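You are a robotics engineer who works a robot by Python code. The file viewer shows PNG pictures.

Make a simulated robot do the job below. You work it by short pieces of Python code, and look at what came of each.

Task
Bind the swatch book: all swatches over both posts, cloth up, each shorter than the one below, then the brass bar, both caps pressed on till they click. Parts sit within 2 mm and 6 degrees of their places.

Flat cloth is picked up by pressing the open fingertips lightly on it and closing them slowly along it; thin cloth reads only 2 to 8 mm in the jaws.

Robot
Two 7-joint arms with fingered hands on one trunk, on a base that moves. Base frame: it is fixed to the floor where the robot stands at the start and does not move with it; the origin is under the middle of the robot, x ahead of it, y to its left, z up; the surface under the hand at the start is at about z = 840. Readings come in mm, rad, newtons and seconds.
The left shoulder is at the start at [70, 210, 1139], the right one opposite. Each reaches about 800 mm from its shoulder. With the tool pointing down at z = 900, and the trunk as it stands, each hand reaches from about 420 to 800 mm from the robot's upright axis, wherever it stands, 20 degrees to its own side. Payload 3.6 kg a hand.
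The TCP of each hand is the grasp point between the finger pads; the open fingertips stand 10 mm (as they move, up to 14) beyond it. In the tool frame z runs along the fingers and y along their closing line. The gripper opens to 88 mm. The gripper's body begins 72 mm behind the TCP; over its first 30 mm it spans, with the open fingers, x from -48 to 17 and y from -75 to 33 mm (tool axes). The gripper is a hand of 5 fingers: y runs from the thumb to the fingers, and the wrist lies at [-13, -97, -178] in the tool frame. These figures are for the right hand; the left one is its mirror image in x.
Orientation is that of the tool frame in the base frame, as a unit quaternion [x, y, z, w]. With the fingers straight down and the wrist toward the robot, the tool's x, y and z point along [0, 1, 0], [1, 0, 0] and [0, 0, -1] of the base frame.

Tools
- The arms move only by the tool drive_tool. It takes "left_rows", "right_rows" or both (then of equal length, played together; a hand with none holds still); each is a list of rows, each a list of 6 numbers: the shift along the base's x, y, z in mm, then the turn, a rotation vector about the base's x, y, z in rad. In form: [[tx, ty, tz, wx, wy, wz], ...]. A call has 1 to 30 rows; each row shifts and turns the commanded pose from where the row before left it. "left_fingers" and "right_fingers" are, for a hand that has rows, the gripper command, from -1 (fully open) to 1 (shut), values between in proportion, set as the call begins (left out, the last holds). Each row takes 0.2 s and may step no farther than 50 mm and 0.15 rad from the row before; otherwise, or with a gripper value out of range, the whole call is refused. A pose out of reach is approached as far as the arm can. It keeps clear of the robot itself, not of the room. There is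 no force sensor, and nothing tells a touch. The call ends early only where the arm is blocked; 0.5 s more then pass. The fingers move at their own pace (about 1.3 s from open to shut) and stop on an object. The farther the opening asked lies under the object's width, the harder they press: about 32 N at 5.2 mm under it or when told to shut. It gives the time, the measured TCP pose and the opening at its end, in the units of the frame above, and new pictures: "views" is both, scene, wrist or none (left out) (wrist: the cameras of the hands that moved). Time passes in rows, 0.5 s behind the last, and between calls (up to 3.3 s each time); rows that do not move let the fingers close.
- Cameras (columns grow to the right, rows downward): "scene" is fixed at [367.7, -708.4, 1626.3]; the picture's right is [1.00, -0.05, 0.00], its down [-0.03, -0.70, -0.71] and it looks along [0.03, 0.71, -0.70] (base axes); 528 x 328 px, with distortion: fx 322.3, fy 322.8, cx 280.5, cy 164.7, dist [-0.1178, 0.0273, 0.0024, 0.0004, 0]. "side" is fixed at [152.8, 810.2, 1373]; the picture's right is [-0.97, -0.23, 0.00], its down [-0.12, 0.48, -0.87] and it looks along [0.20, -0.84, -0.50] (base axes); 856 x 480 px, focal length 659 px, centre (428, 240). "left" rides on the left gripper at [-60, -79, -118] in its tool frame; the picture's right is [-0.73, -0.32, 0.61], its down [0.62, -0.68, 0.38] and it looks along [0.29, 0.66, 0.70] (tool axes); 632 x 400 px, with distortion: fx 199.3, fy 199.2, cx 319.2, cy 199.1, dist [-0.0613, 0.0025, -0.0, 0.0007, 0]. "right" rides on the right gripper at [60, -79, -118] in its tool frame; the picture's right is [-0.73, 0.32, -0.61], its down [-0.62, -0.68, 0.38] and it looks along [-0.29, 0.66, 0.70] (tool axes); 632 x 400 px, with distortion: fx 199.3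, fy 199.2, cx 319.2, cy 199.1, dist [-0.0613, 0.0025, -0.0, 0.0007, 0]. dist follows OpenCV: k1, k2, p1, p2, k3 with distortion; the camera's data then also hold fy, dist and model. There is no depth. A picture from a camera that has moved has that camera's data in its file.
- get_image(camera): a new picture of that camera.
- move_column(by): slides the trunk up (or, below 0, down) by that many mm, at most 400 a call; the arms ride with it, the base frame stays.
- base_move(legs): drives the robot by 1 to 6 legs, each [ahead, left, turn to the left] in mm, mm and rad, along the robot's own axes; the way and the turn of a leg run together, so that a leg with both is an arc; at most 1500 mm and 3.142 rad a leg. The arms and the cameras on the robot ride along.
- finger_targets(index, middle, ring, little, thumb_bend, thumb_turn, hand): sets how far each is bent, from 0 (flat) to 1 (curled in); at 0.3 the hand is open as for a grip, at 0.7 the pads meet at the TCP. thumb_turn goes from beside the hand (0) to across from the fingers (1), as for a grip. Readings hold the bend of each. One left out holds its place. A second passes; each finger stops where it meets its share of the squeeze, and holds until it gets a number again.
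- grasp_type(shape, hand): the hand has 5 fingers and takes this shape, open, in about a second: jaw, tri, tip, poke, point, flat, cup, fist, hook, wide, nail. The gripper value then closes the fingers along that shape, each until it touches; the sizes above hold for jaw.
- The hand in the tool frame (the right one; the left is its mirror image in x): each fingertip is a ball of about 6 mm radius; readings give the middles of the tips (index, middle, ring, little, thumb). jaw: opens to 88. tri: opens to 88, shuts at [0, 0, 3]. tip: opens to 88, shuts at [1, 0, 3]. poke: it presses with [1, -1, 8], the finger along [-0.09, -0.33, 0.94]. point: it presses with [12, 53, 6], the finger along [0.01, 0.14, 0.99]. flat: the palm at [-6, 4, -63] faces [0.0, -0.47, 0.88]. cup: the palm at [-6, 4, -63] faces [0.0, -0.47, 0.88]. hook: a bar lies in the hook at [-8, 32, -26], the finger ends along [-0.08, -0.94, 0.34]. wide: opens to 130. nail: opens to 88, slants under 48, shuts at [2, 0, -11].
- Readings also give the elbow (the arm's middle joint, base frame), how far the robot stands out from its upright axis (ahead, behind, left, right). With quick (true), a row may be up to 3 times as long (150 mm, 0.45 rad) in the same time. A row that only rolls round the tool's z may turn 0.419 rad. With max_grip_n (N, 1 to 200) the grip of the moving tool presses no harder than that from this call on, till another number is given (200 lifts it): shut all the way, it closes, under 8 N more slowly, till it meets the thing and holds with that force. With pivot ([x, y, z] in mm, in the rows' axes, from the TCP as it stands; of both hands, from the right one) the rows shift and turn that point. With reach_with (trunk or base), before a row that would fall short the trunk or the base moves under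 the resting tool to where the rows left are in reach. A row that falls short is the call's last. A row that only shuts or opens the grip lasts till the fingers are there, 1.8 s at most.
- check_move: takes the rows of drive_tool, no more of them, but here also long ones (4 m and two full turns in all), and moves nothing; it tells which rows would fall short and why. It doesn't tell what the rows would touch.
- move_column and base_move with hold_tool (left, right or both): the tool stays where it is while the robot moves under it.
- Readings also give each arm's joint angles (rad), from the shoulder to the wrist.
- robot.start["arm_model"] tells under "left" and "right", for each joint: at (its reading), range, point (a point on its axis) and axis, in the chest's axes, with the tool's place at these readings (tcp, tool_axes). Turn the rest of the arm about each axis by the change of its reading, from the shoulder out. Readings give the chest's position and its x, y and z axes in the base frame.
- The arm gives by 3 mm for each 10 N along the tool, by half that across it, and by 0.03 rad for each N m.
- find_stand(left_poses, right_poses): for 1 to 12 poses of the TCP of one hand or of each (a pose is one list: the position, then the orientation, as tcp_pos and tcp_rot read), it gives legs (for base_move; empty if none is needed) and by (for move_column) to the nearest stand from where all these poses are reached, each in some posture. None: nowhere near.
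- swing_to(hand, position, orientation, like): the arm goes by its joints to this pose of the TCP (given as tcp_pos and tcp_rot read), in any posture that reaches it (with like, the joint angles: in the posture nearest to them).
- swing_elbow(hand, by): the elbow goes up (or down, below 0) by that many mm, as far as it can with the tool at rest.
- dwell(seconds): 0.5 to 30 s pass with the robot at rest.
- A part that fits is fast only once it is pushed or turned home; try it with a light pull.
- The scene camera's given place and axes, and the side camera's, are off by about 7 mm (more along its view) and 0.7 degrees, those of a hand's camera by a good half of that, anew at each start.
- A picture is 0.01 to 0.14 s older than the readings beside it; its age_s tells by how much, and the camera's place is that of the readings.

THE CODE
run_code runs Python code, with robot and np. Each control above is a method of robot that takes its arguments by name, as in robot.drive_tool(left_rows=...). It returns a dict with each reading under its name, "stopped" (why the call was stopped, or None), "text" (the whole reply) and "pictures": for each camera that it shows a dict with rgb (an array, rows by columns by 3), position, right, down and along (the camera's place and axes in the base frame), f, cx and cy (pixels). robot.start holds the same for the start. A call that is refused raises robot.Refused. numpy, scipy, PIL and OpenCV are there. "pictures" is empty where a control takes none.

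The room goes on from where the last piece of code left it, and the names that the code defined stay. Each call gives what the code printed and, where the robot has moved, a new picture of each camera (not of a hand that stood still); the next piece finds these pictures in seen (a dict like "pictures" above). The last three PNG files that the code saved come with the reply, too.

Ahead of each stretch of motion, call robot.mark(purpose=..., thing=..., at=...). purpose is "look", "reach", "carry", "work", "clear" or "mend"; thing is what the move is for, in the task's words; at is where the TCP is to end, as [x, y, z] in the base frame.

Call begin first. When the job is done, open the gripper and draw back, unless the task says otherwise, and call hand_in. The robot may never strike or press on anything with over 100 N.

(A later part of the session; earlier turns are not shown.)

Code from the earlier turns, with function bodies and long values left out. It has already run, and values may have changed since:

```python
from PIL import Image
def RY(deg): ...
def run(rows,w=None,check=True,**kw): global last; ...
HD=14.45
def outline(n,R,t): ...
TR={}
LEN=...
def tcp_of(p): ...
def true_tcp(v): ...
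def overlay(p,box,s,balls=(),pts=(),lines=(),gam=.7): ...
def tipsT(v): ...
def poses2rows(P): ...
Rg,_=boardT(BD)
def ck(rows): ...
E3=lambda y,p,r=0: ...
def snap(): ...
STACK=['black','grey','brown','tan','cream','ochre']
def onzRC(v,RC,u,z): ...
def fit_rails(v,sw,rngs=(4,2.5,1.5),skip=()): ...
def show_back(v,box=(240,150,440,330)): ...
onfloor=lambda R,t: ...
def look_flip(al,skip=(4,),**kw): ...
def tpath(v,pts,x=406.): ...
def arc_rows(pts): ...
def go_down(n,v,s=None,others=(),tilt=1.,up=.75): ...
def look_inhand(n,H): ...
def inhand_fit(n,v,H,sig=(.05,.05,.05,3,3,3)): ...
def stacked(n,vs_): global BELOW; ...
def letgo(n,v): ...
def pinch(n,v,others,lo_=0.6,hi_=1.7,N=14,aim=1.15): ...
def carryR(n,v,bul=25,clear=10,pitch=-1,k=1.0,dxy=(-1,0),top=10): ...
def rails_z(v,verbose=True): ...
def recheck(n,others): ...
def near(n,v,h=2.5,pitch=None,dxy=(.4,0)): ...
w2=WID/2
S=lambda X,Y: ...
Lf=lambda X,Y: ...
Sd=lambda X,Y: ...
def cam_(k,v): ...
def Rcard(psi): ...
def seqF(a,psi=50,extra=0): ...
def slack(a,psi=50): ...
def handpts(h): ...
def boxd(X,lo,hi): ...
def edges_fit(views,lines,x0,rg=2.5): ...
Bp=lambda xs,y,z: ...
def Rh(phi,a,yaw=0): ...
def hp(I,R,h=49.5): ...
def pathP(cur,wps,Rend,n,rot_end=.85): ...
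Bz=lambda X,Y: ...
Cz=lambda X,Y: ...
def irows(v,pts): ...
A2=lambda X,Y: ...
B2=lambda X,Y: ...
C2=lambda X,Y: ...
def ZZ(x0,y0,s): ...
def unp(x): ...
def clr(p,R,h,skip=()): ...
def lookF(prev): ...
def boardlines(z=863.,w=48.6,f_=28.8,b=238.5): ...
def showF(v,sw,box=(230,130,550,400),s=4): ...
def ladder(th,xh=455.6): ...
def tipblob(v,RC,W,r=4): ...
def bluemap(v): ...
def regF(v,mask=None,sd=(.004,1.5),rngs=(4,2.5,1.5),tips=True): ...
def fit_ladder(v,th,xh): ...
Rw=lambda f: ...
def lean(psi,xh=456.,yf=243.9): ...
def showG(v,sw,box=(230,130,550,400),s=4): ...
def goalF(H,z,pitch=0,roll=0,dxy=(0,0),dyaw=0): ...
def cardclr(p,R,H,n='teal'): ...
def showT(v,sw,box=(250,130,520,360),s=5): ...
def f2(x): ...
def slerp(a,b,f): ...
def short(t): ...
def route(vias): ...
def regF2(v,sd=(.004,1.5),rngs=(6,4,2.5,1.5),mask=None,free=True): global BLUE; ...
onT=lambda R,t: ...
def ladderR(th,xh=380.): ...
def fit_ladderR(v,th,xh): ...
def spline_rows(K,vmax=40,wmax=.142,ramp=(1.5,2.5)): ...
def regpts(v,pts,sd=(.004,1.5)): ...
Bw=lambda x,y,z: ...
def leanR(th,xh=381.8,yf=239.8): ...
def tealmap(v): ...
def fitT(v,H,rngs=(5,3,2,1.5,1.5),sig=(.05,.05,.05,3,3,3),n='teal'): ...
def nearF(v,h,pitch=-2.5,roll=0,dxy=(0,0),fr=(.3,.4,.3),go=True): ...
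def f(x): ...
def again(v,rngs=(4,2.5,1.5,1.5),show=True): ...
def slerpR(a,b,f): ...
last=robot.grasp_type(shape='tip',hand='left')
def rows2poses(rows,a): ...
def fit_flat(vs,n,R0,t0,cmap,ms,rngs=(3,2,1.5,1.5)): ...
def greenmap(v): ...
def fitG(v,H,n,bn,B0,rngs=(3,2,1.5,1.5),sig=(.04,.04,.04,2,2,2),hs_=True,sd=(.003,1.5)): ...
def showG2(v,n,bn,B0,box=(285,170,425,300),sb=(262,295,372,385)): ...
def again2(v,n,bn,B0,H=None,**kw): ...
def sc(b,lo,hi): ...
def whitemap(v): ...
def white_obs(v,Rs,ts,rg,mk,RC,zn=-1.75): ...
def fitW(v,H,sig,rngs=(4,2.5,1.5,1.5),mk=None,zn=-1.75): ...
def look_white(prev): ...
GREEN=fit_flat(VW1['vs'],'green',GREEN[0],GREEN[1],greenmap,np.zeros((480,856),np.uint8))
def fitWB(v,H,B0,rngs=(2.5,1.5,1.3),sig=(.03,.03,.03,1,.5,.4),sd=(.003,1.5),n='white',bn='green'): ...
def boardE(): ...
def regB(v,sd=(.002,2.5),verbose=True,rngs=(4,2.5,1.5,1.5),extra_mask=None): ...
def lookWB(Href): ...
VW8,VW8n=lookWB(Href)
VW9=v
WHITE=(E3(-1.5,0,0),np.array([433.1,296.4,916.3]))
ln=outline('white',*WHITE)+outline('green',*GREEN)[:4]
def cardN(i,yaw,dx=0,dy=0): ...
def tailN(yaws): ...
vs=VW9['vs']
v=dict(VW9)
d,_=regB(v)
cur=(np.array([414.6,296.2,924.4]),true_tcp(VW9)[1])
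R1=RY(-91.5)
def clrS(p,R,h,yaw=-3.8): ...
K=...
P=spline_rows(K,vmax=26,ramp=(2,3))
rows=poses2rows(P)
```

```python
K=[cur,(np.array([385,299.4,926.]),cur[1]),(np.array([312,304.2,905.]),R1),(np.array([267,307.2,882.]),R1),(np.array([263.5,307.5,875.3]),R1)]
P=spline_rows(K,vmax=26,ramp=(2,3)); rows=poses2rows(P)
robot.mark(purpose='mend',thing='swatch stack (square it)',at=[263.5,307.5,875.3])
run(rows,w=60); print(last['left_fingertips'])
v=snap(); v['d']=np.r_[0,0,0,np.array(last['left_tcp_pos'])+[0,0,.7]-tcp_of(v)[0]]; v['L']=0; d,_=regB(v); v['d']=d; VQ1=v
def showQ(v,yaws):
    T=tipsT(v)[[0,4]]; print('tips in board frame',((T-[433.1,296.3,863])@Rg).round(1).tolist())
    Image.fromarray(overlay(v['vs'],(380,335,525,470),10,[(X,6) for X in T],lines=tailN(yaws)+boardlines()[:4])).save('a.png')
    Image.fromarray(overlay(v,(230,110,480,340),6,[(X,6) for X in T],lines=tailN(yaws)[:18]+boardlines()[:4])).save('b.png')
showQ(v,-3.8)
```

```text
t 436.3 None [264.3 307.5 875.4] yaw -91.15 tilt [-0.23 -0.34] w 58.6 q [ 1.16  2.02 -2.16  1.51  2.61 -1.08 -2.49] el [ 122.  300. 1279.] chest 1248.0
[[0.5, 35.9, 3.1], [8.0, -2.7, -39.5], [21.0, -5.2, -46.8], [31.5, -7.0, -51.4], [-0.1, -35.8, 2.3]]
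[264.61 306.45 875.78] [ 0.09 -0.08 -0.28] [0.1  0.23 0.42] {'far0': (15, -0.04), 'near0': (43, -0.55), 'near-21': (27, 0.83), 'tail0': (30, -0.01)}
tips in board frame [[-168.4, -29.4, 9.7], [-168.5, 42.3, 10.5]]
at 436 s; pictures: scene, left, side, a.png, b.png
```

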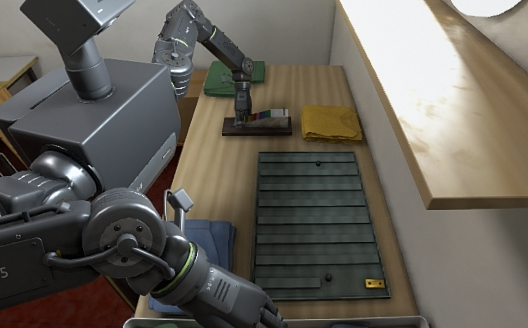

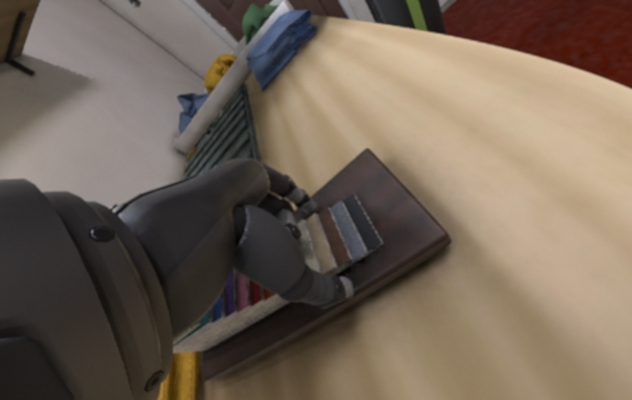

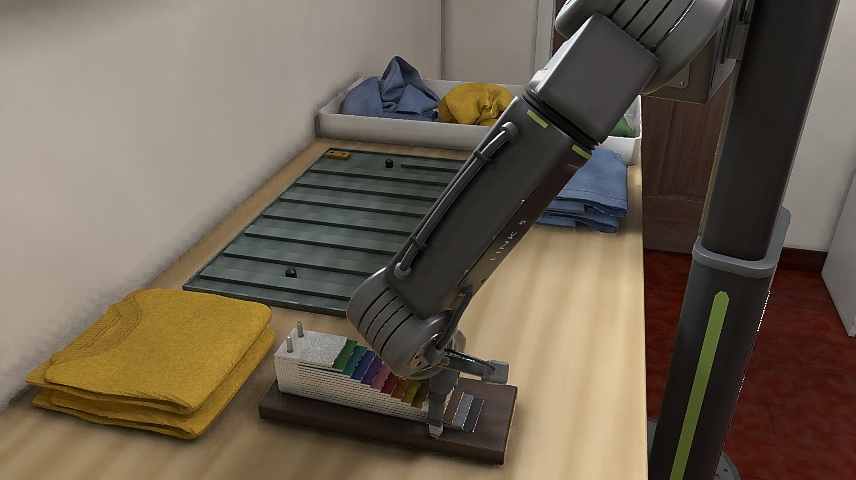

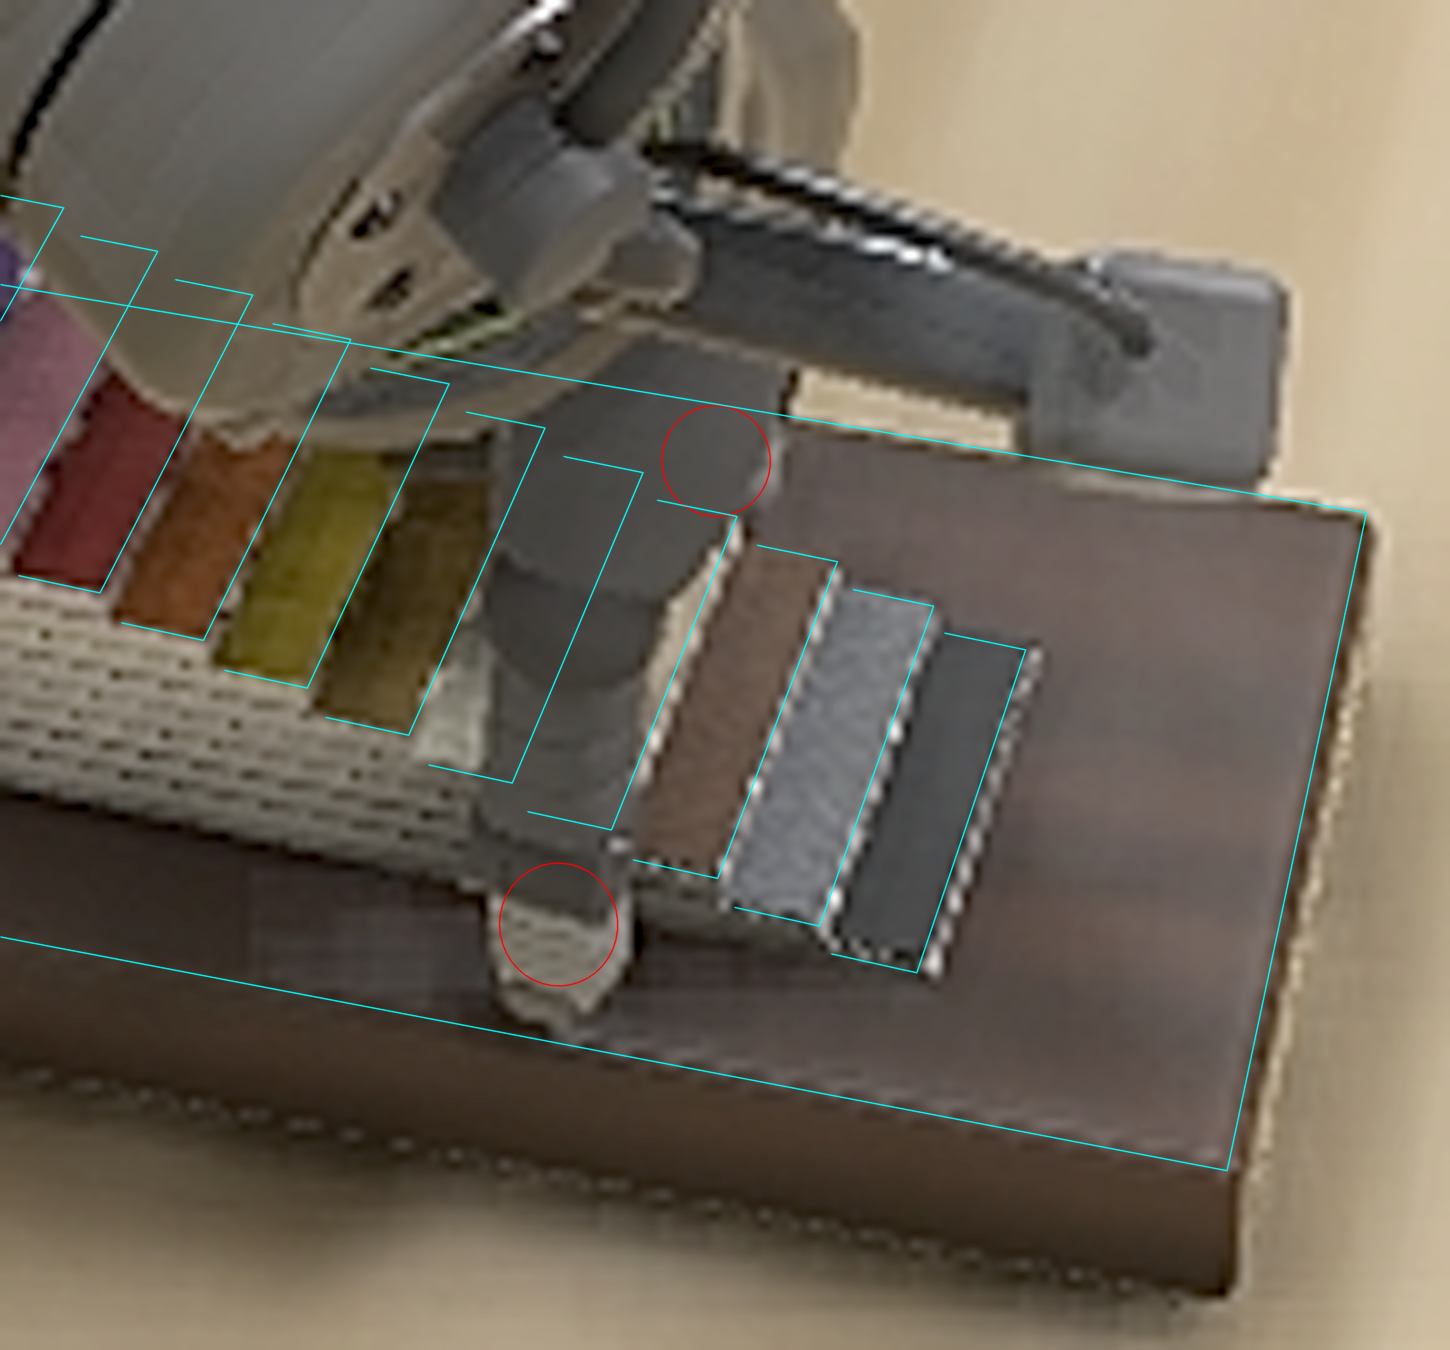

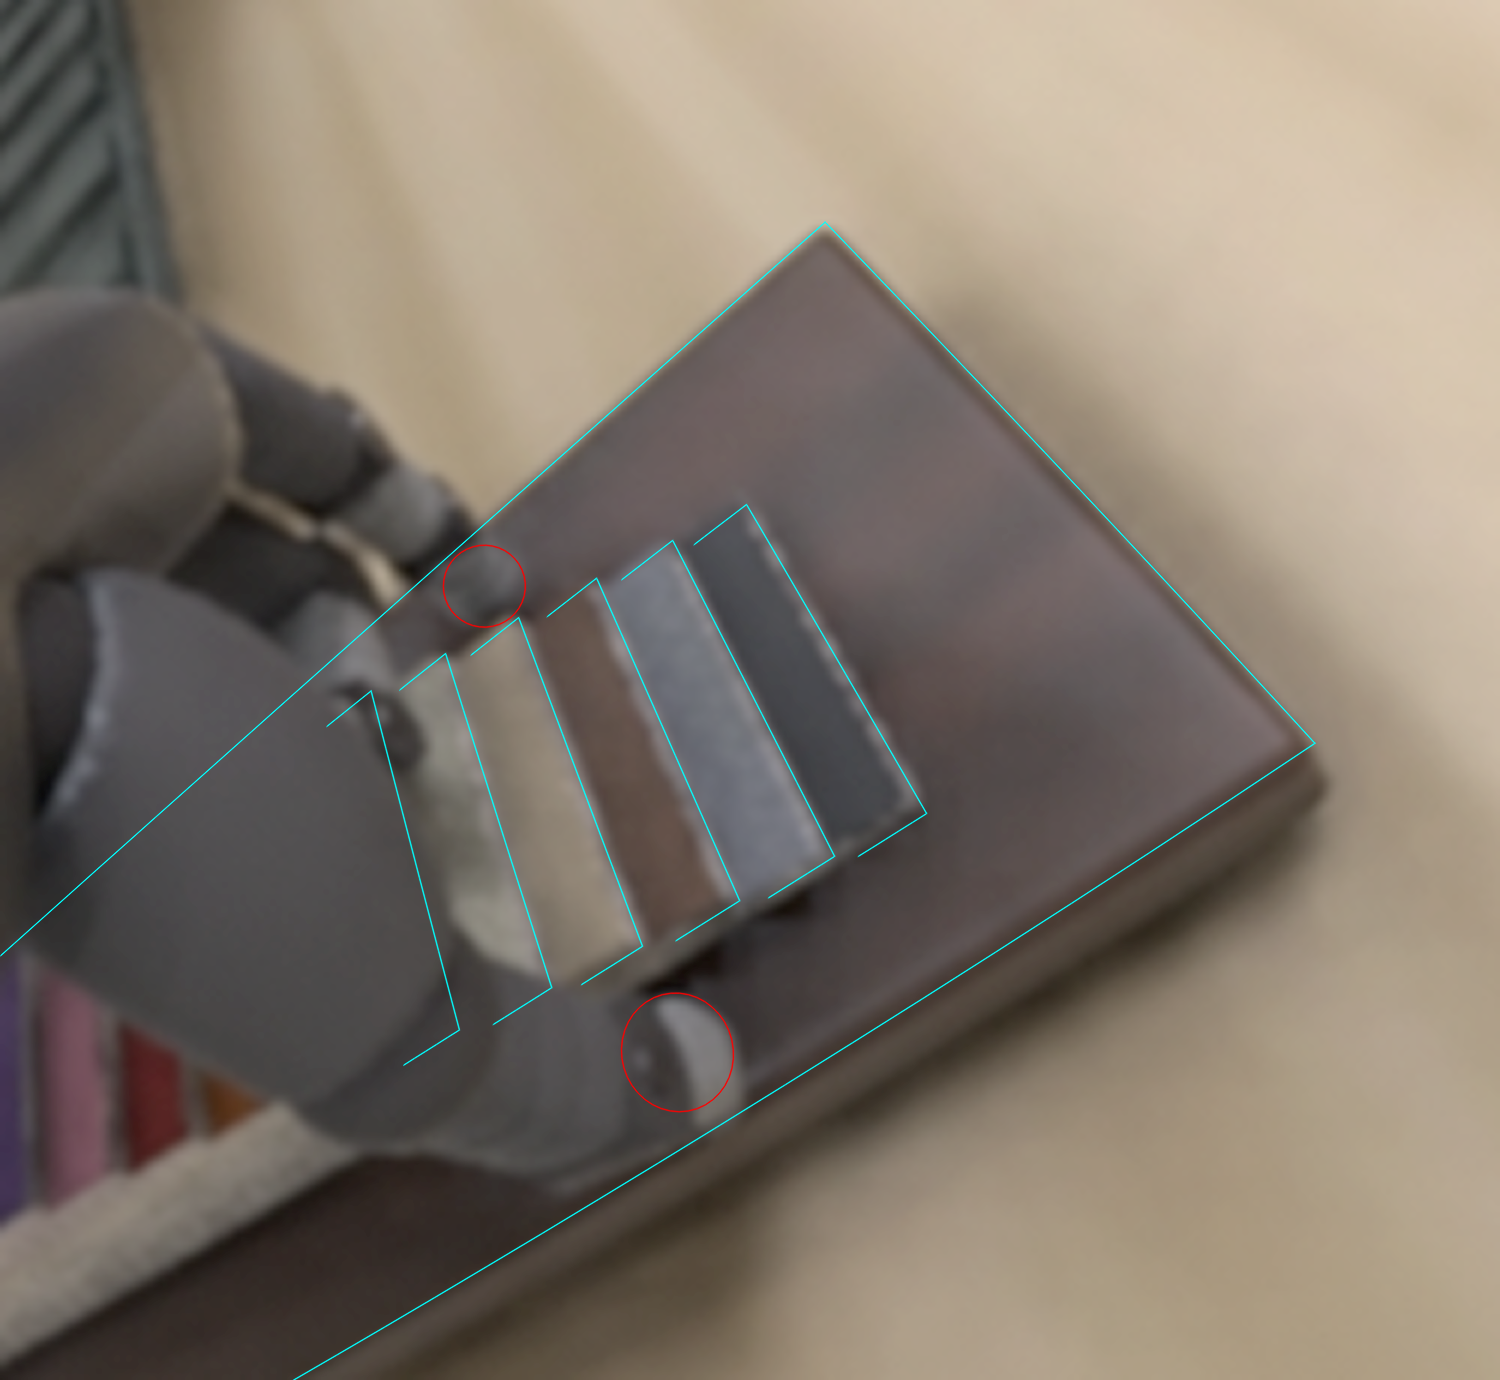

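```python
run([[0,-2,-1,0,0,0],[0,-2.5,-.5,0,0,0],[0,-2.2,0,0,0,0],[0,-2,0,0,0,0],[0,-1.5,0,0,0,0],[0,-.8,0,0,0,0]]); print(last['left_fingertips'])
v=snap(); v['d']=np.r_[0,0,0,np.array(last['left_tcp_pos'])+[0,0,.7]-tcp_of(v)[0]]; v['L']=0; d,_=regB(v); v['d']=d; VQ2=v
showQ(v,-1.23)
Image.fromarray(overlay(v['vs'],(262,305,402,425),11,lines=tailN(-1.23)+outline('white',*cardN(14,-1.23)))).save('c.png')
```

```text
t 437.6 None [263.8 297.4 871. ] yaw -91.15 tilt [-0.23 -0.34] w 58.6 q [ 1.24  2.05 -2.2   1.54  2.54 -1.07 -2.43] el [ 113.  300. 1272.] chest 1250.6
[[0.5, 35.9, 3.1], [8.0, -2.7, -39.5], [21.0, -5.2, -46.8], [31.5, -7.0, -51.4], [-0.5, -36.9, 2.5]]
[263.82 296.59 872.8 ] [ 0.13 -0.02 -0.03] [0.09 0.15 0.36] {'far0': (14, -0.03), 'near0': (50, -0.67), 'near-21': (60, 0.58), 'tail0': (30, -0.01)}
tips in board frame [[-168.9, -39.3, 6.7], [-169.6, 33.6, 7.3]]
at 438 s; pictures: scene, left, side, a.png, b.png, c.png
```

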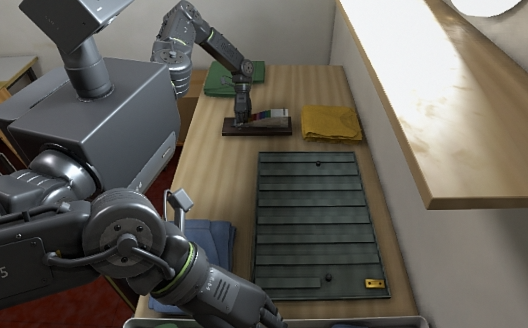

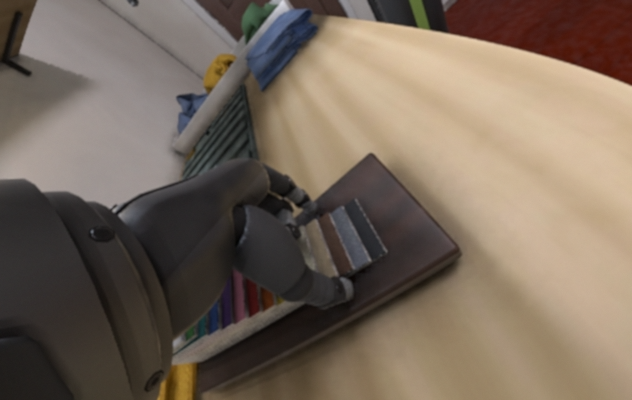

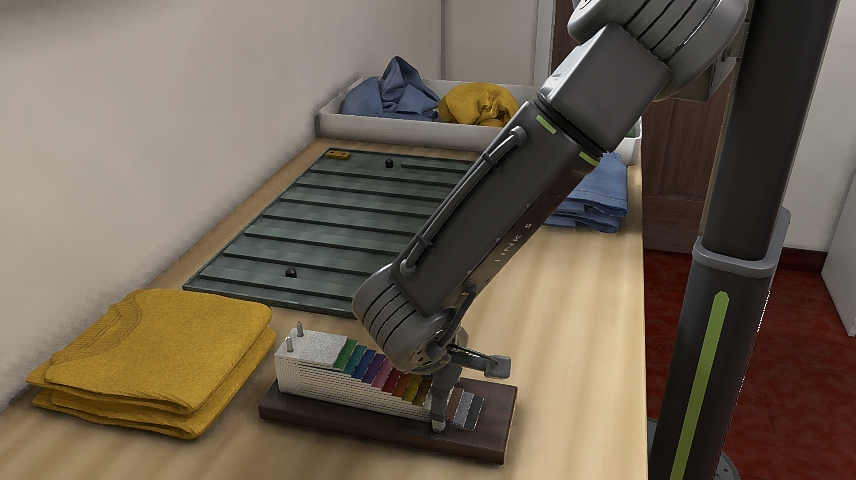

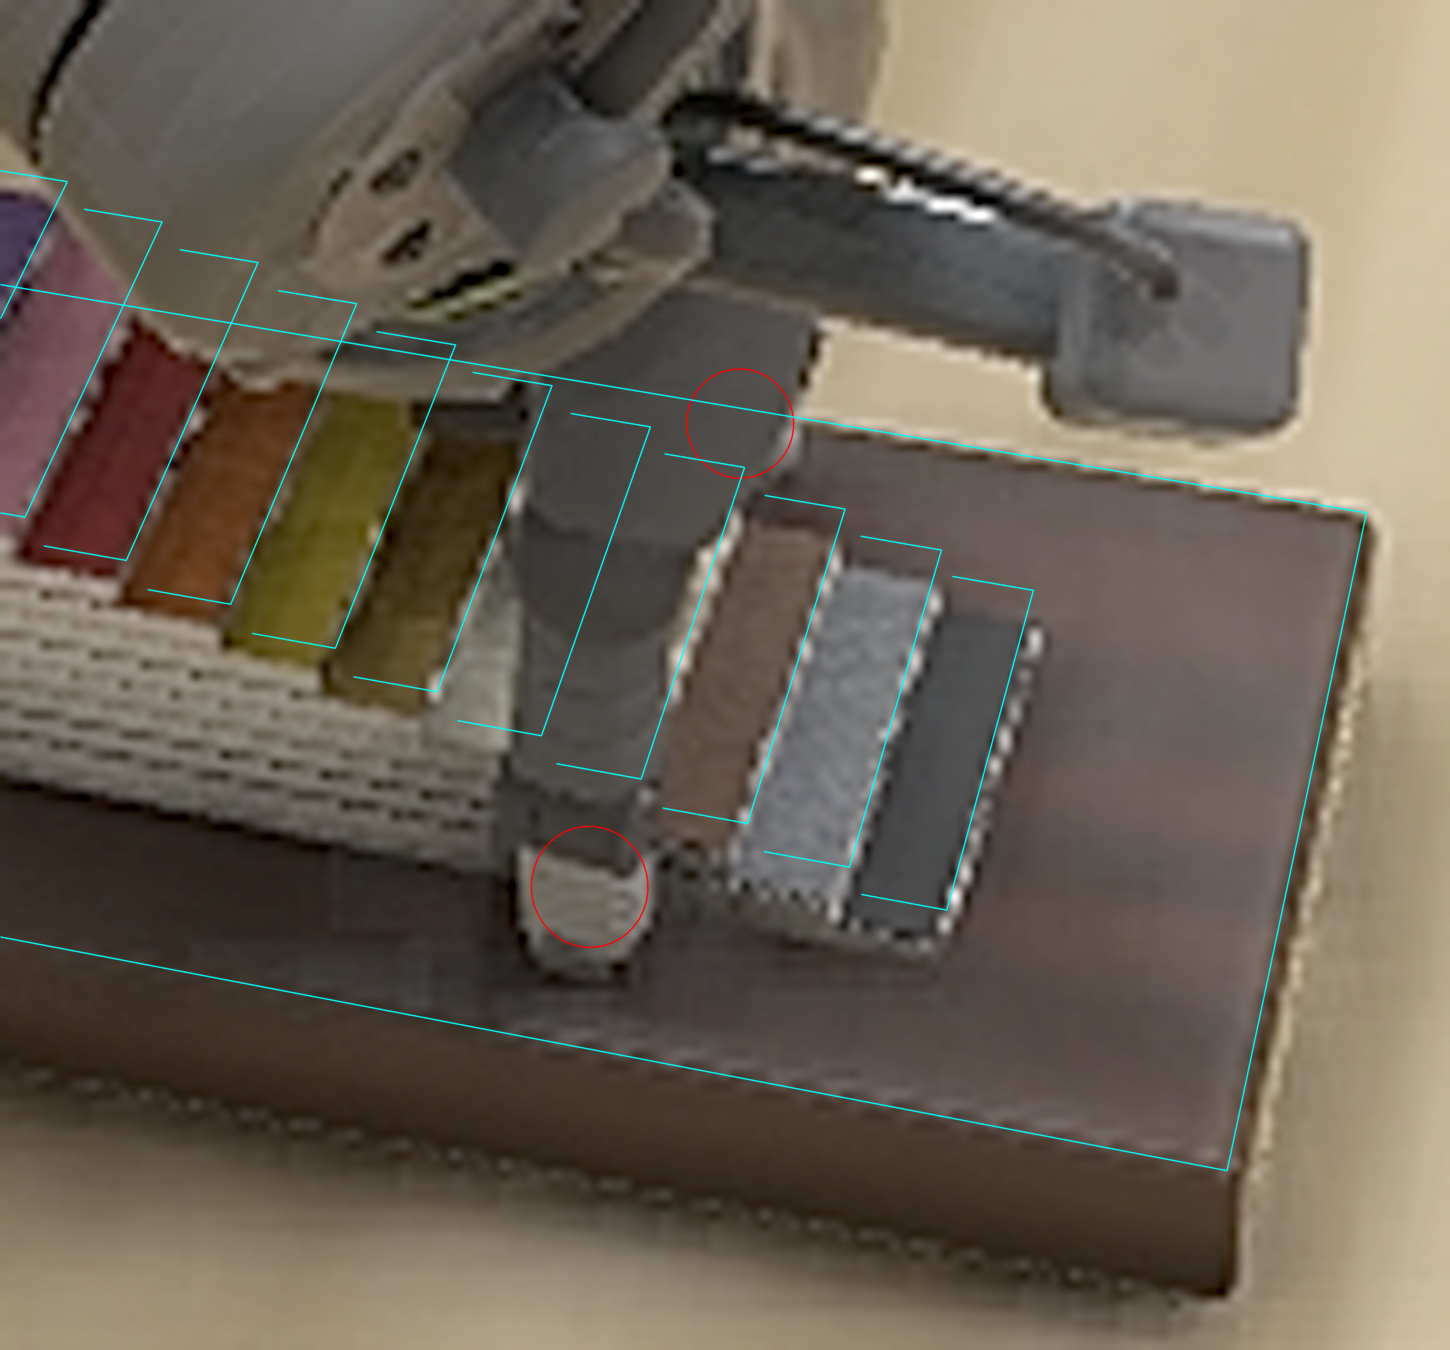

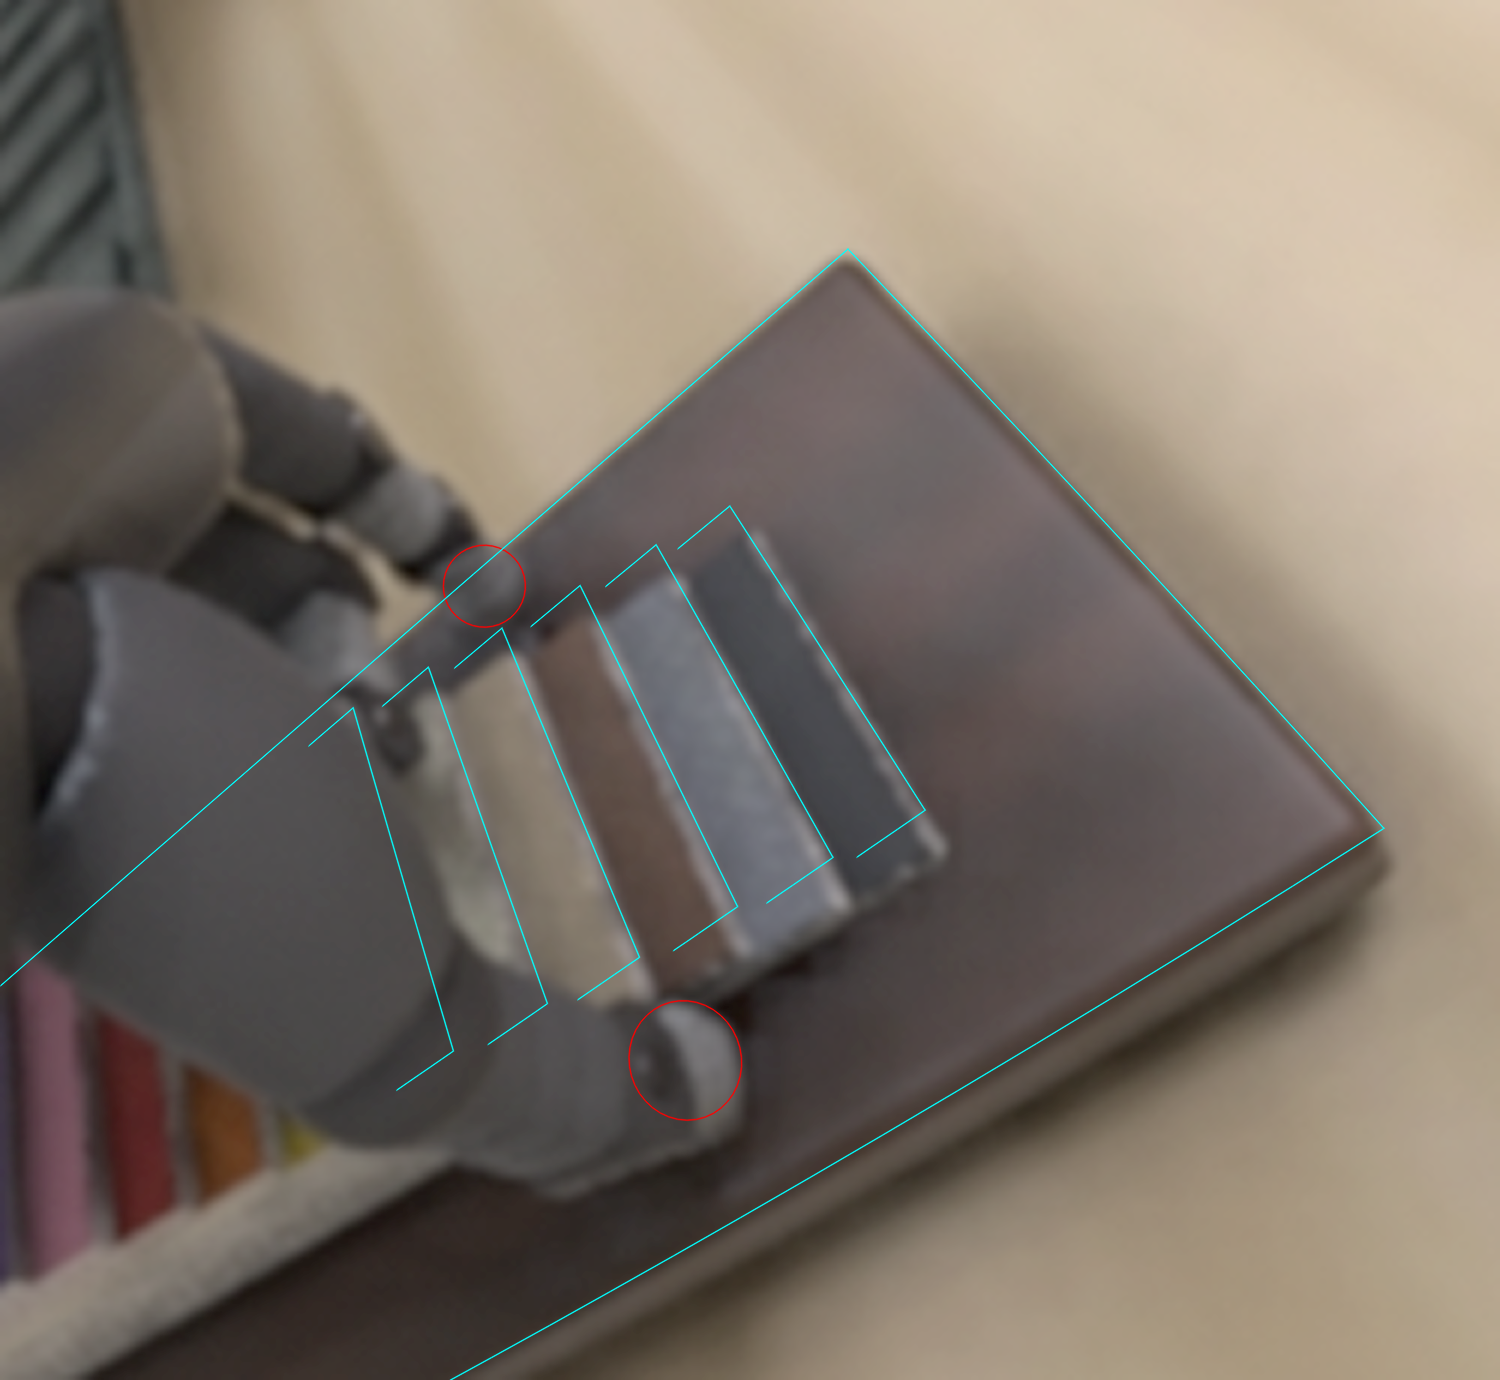

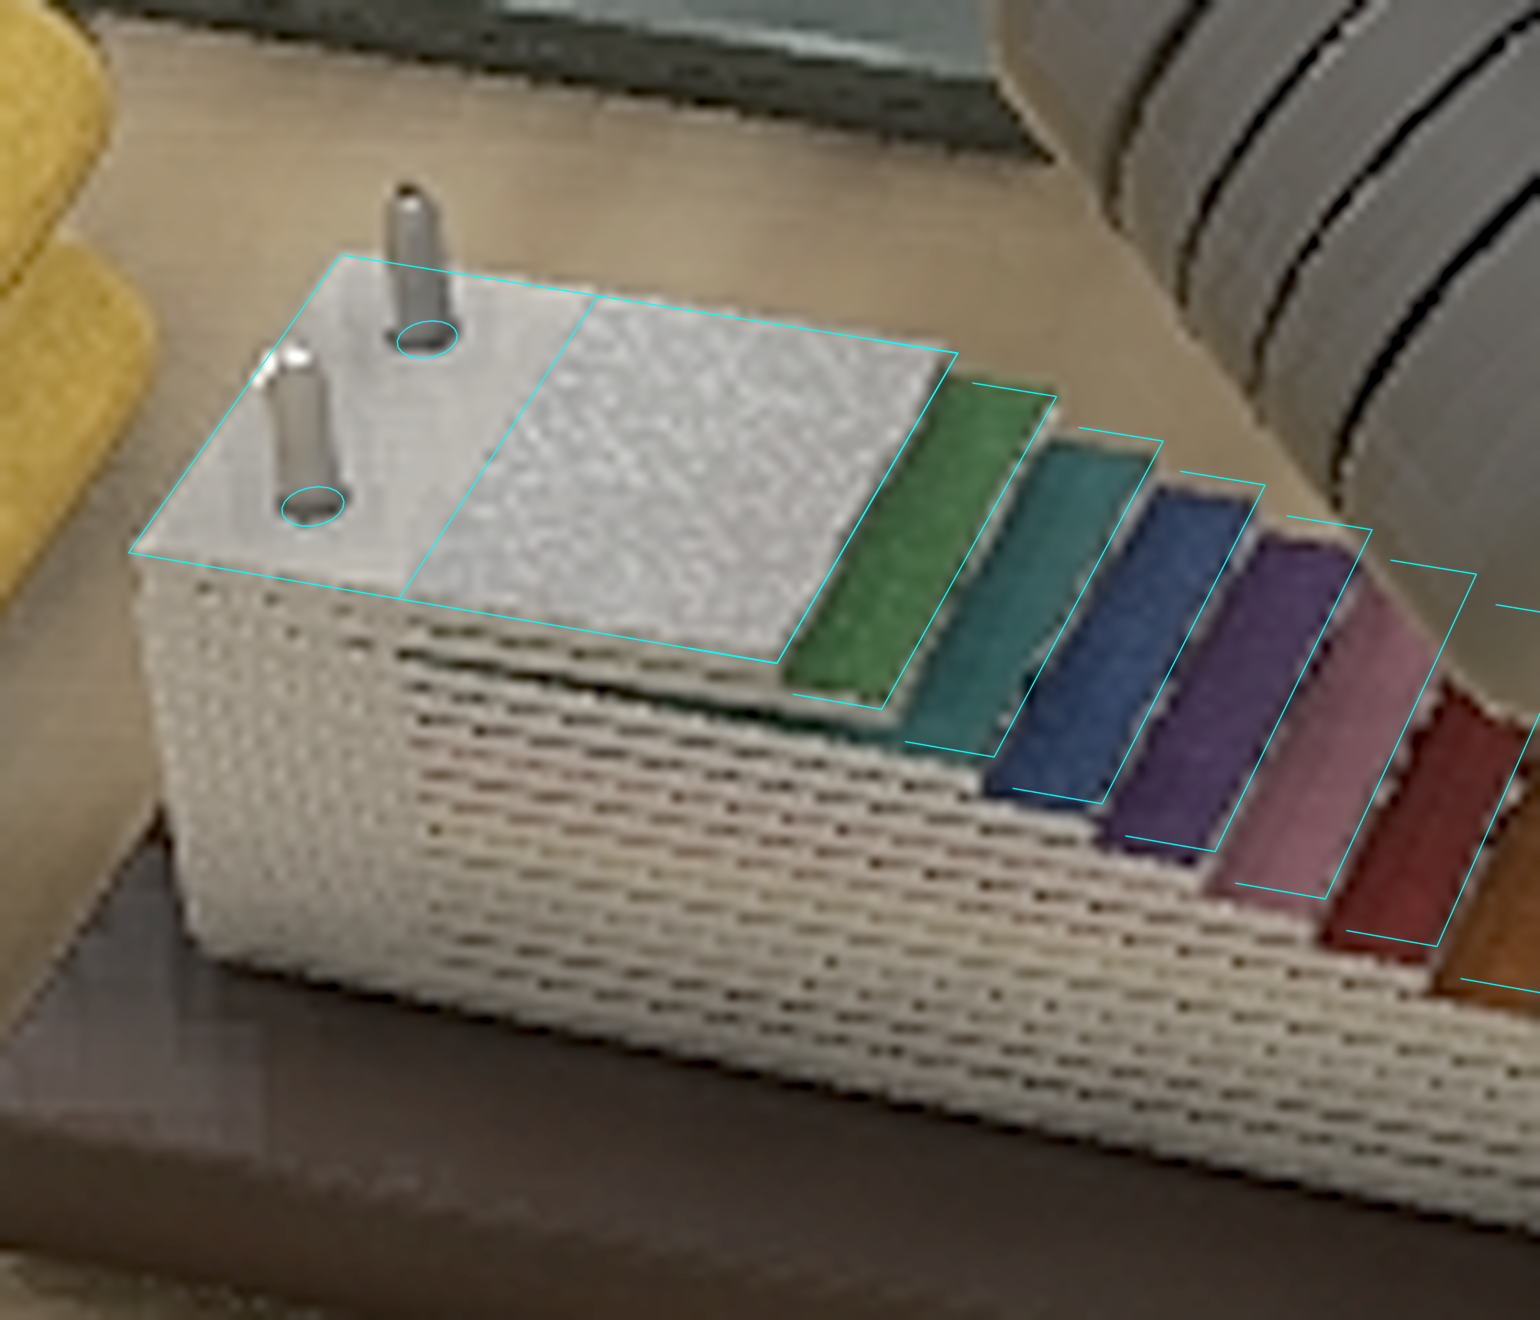

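```python
run([[0,-1.2,.4,0,0,0],[0,-1.2,.3,0,0,0],[0,-1.0,0,0,0,0],[0,-.6,0,0,0,0]]); print(last['left_fingertips'])
v=snap(); v['d']=np.r_[0,0,0,np.array(last['left_tcp_pos'])+[0,0,.7]-tcp_of(v)[0]]; v['L']=0; d,_=regB(v); v['d']=d; VQ3=v
showQ(v,-1.23)
Image.fromarray(overlay(v['vs'],(262,305,402,425),11,lines=tailN(-1.23)+outline('white',*cardN(14,-1.23)))).save('c.png')
```

```text
t 438.6 None [262.2 292.4 871.9] yaw -91.15 tilt [-0.23 -0.34] w 58.6 q [ 1.24  2.05 -2.19  1.56  2.53 -1.06 -2.42] el [ 107.  300. 1272.] chest 1250.6
[[0.5, 35.9, 3.1], [8.0, -2.7, -39.5], [21.0, -5.2, -46.8], [31.5, -7.0, -51.4], [-0.5, -36.9, 2.5]]
[263.72 291.81 872.7 ] [ 0.15 -0.01 -0.05] [0.09 0.13 0.34] {'far0': (14, -0.04), 'near0': (60, -0.47), 'near-21': (63, 0.58), 'tail0': (30, -0.02)}
tips in board frame [[-168.8, -44.0, 6.6], [-169.7, 28.8, 7.2]]
at 439 s; pictures: scene, left, side, a.png, b.png, c.png
```

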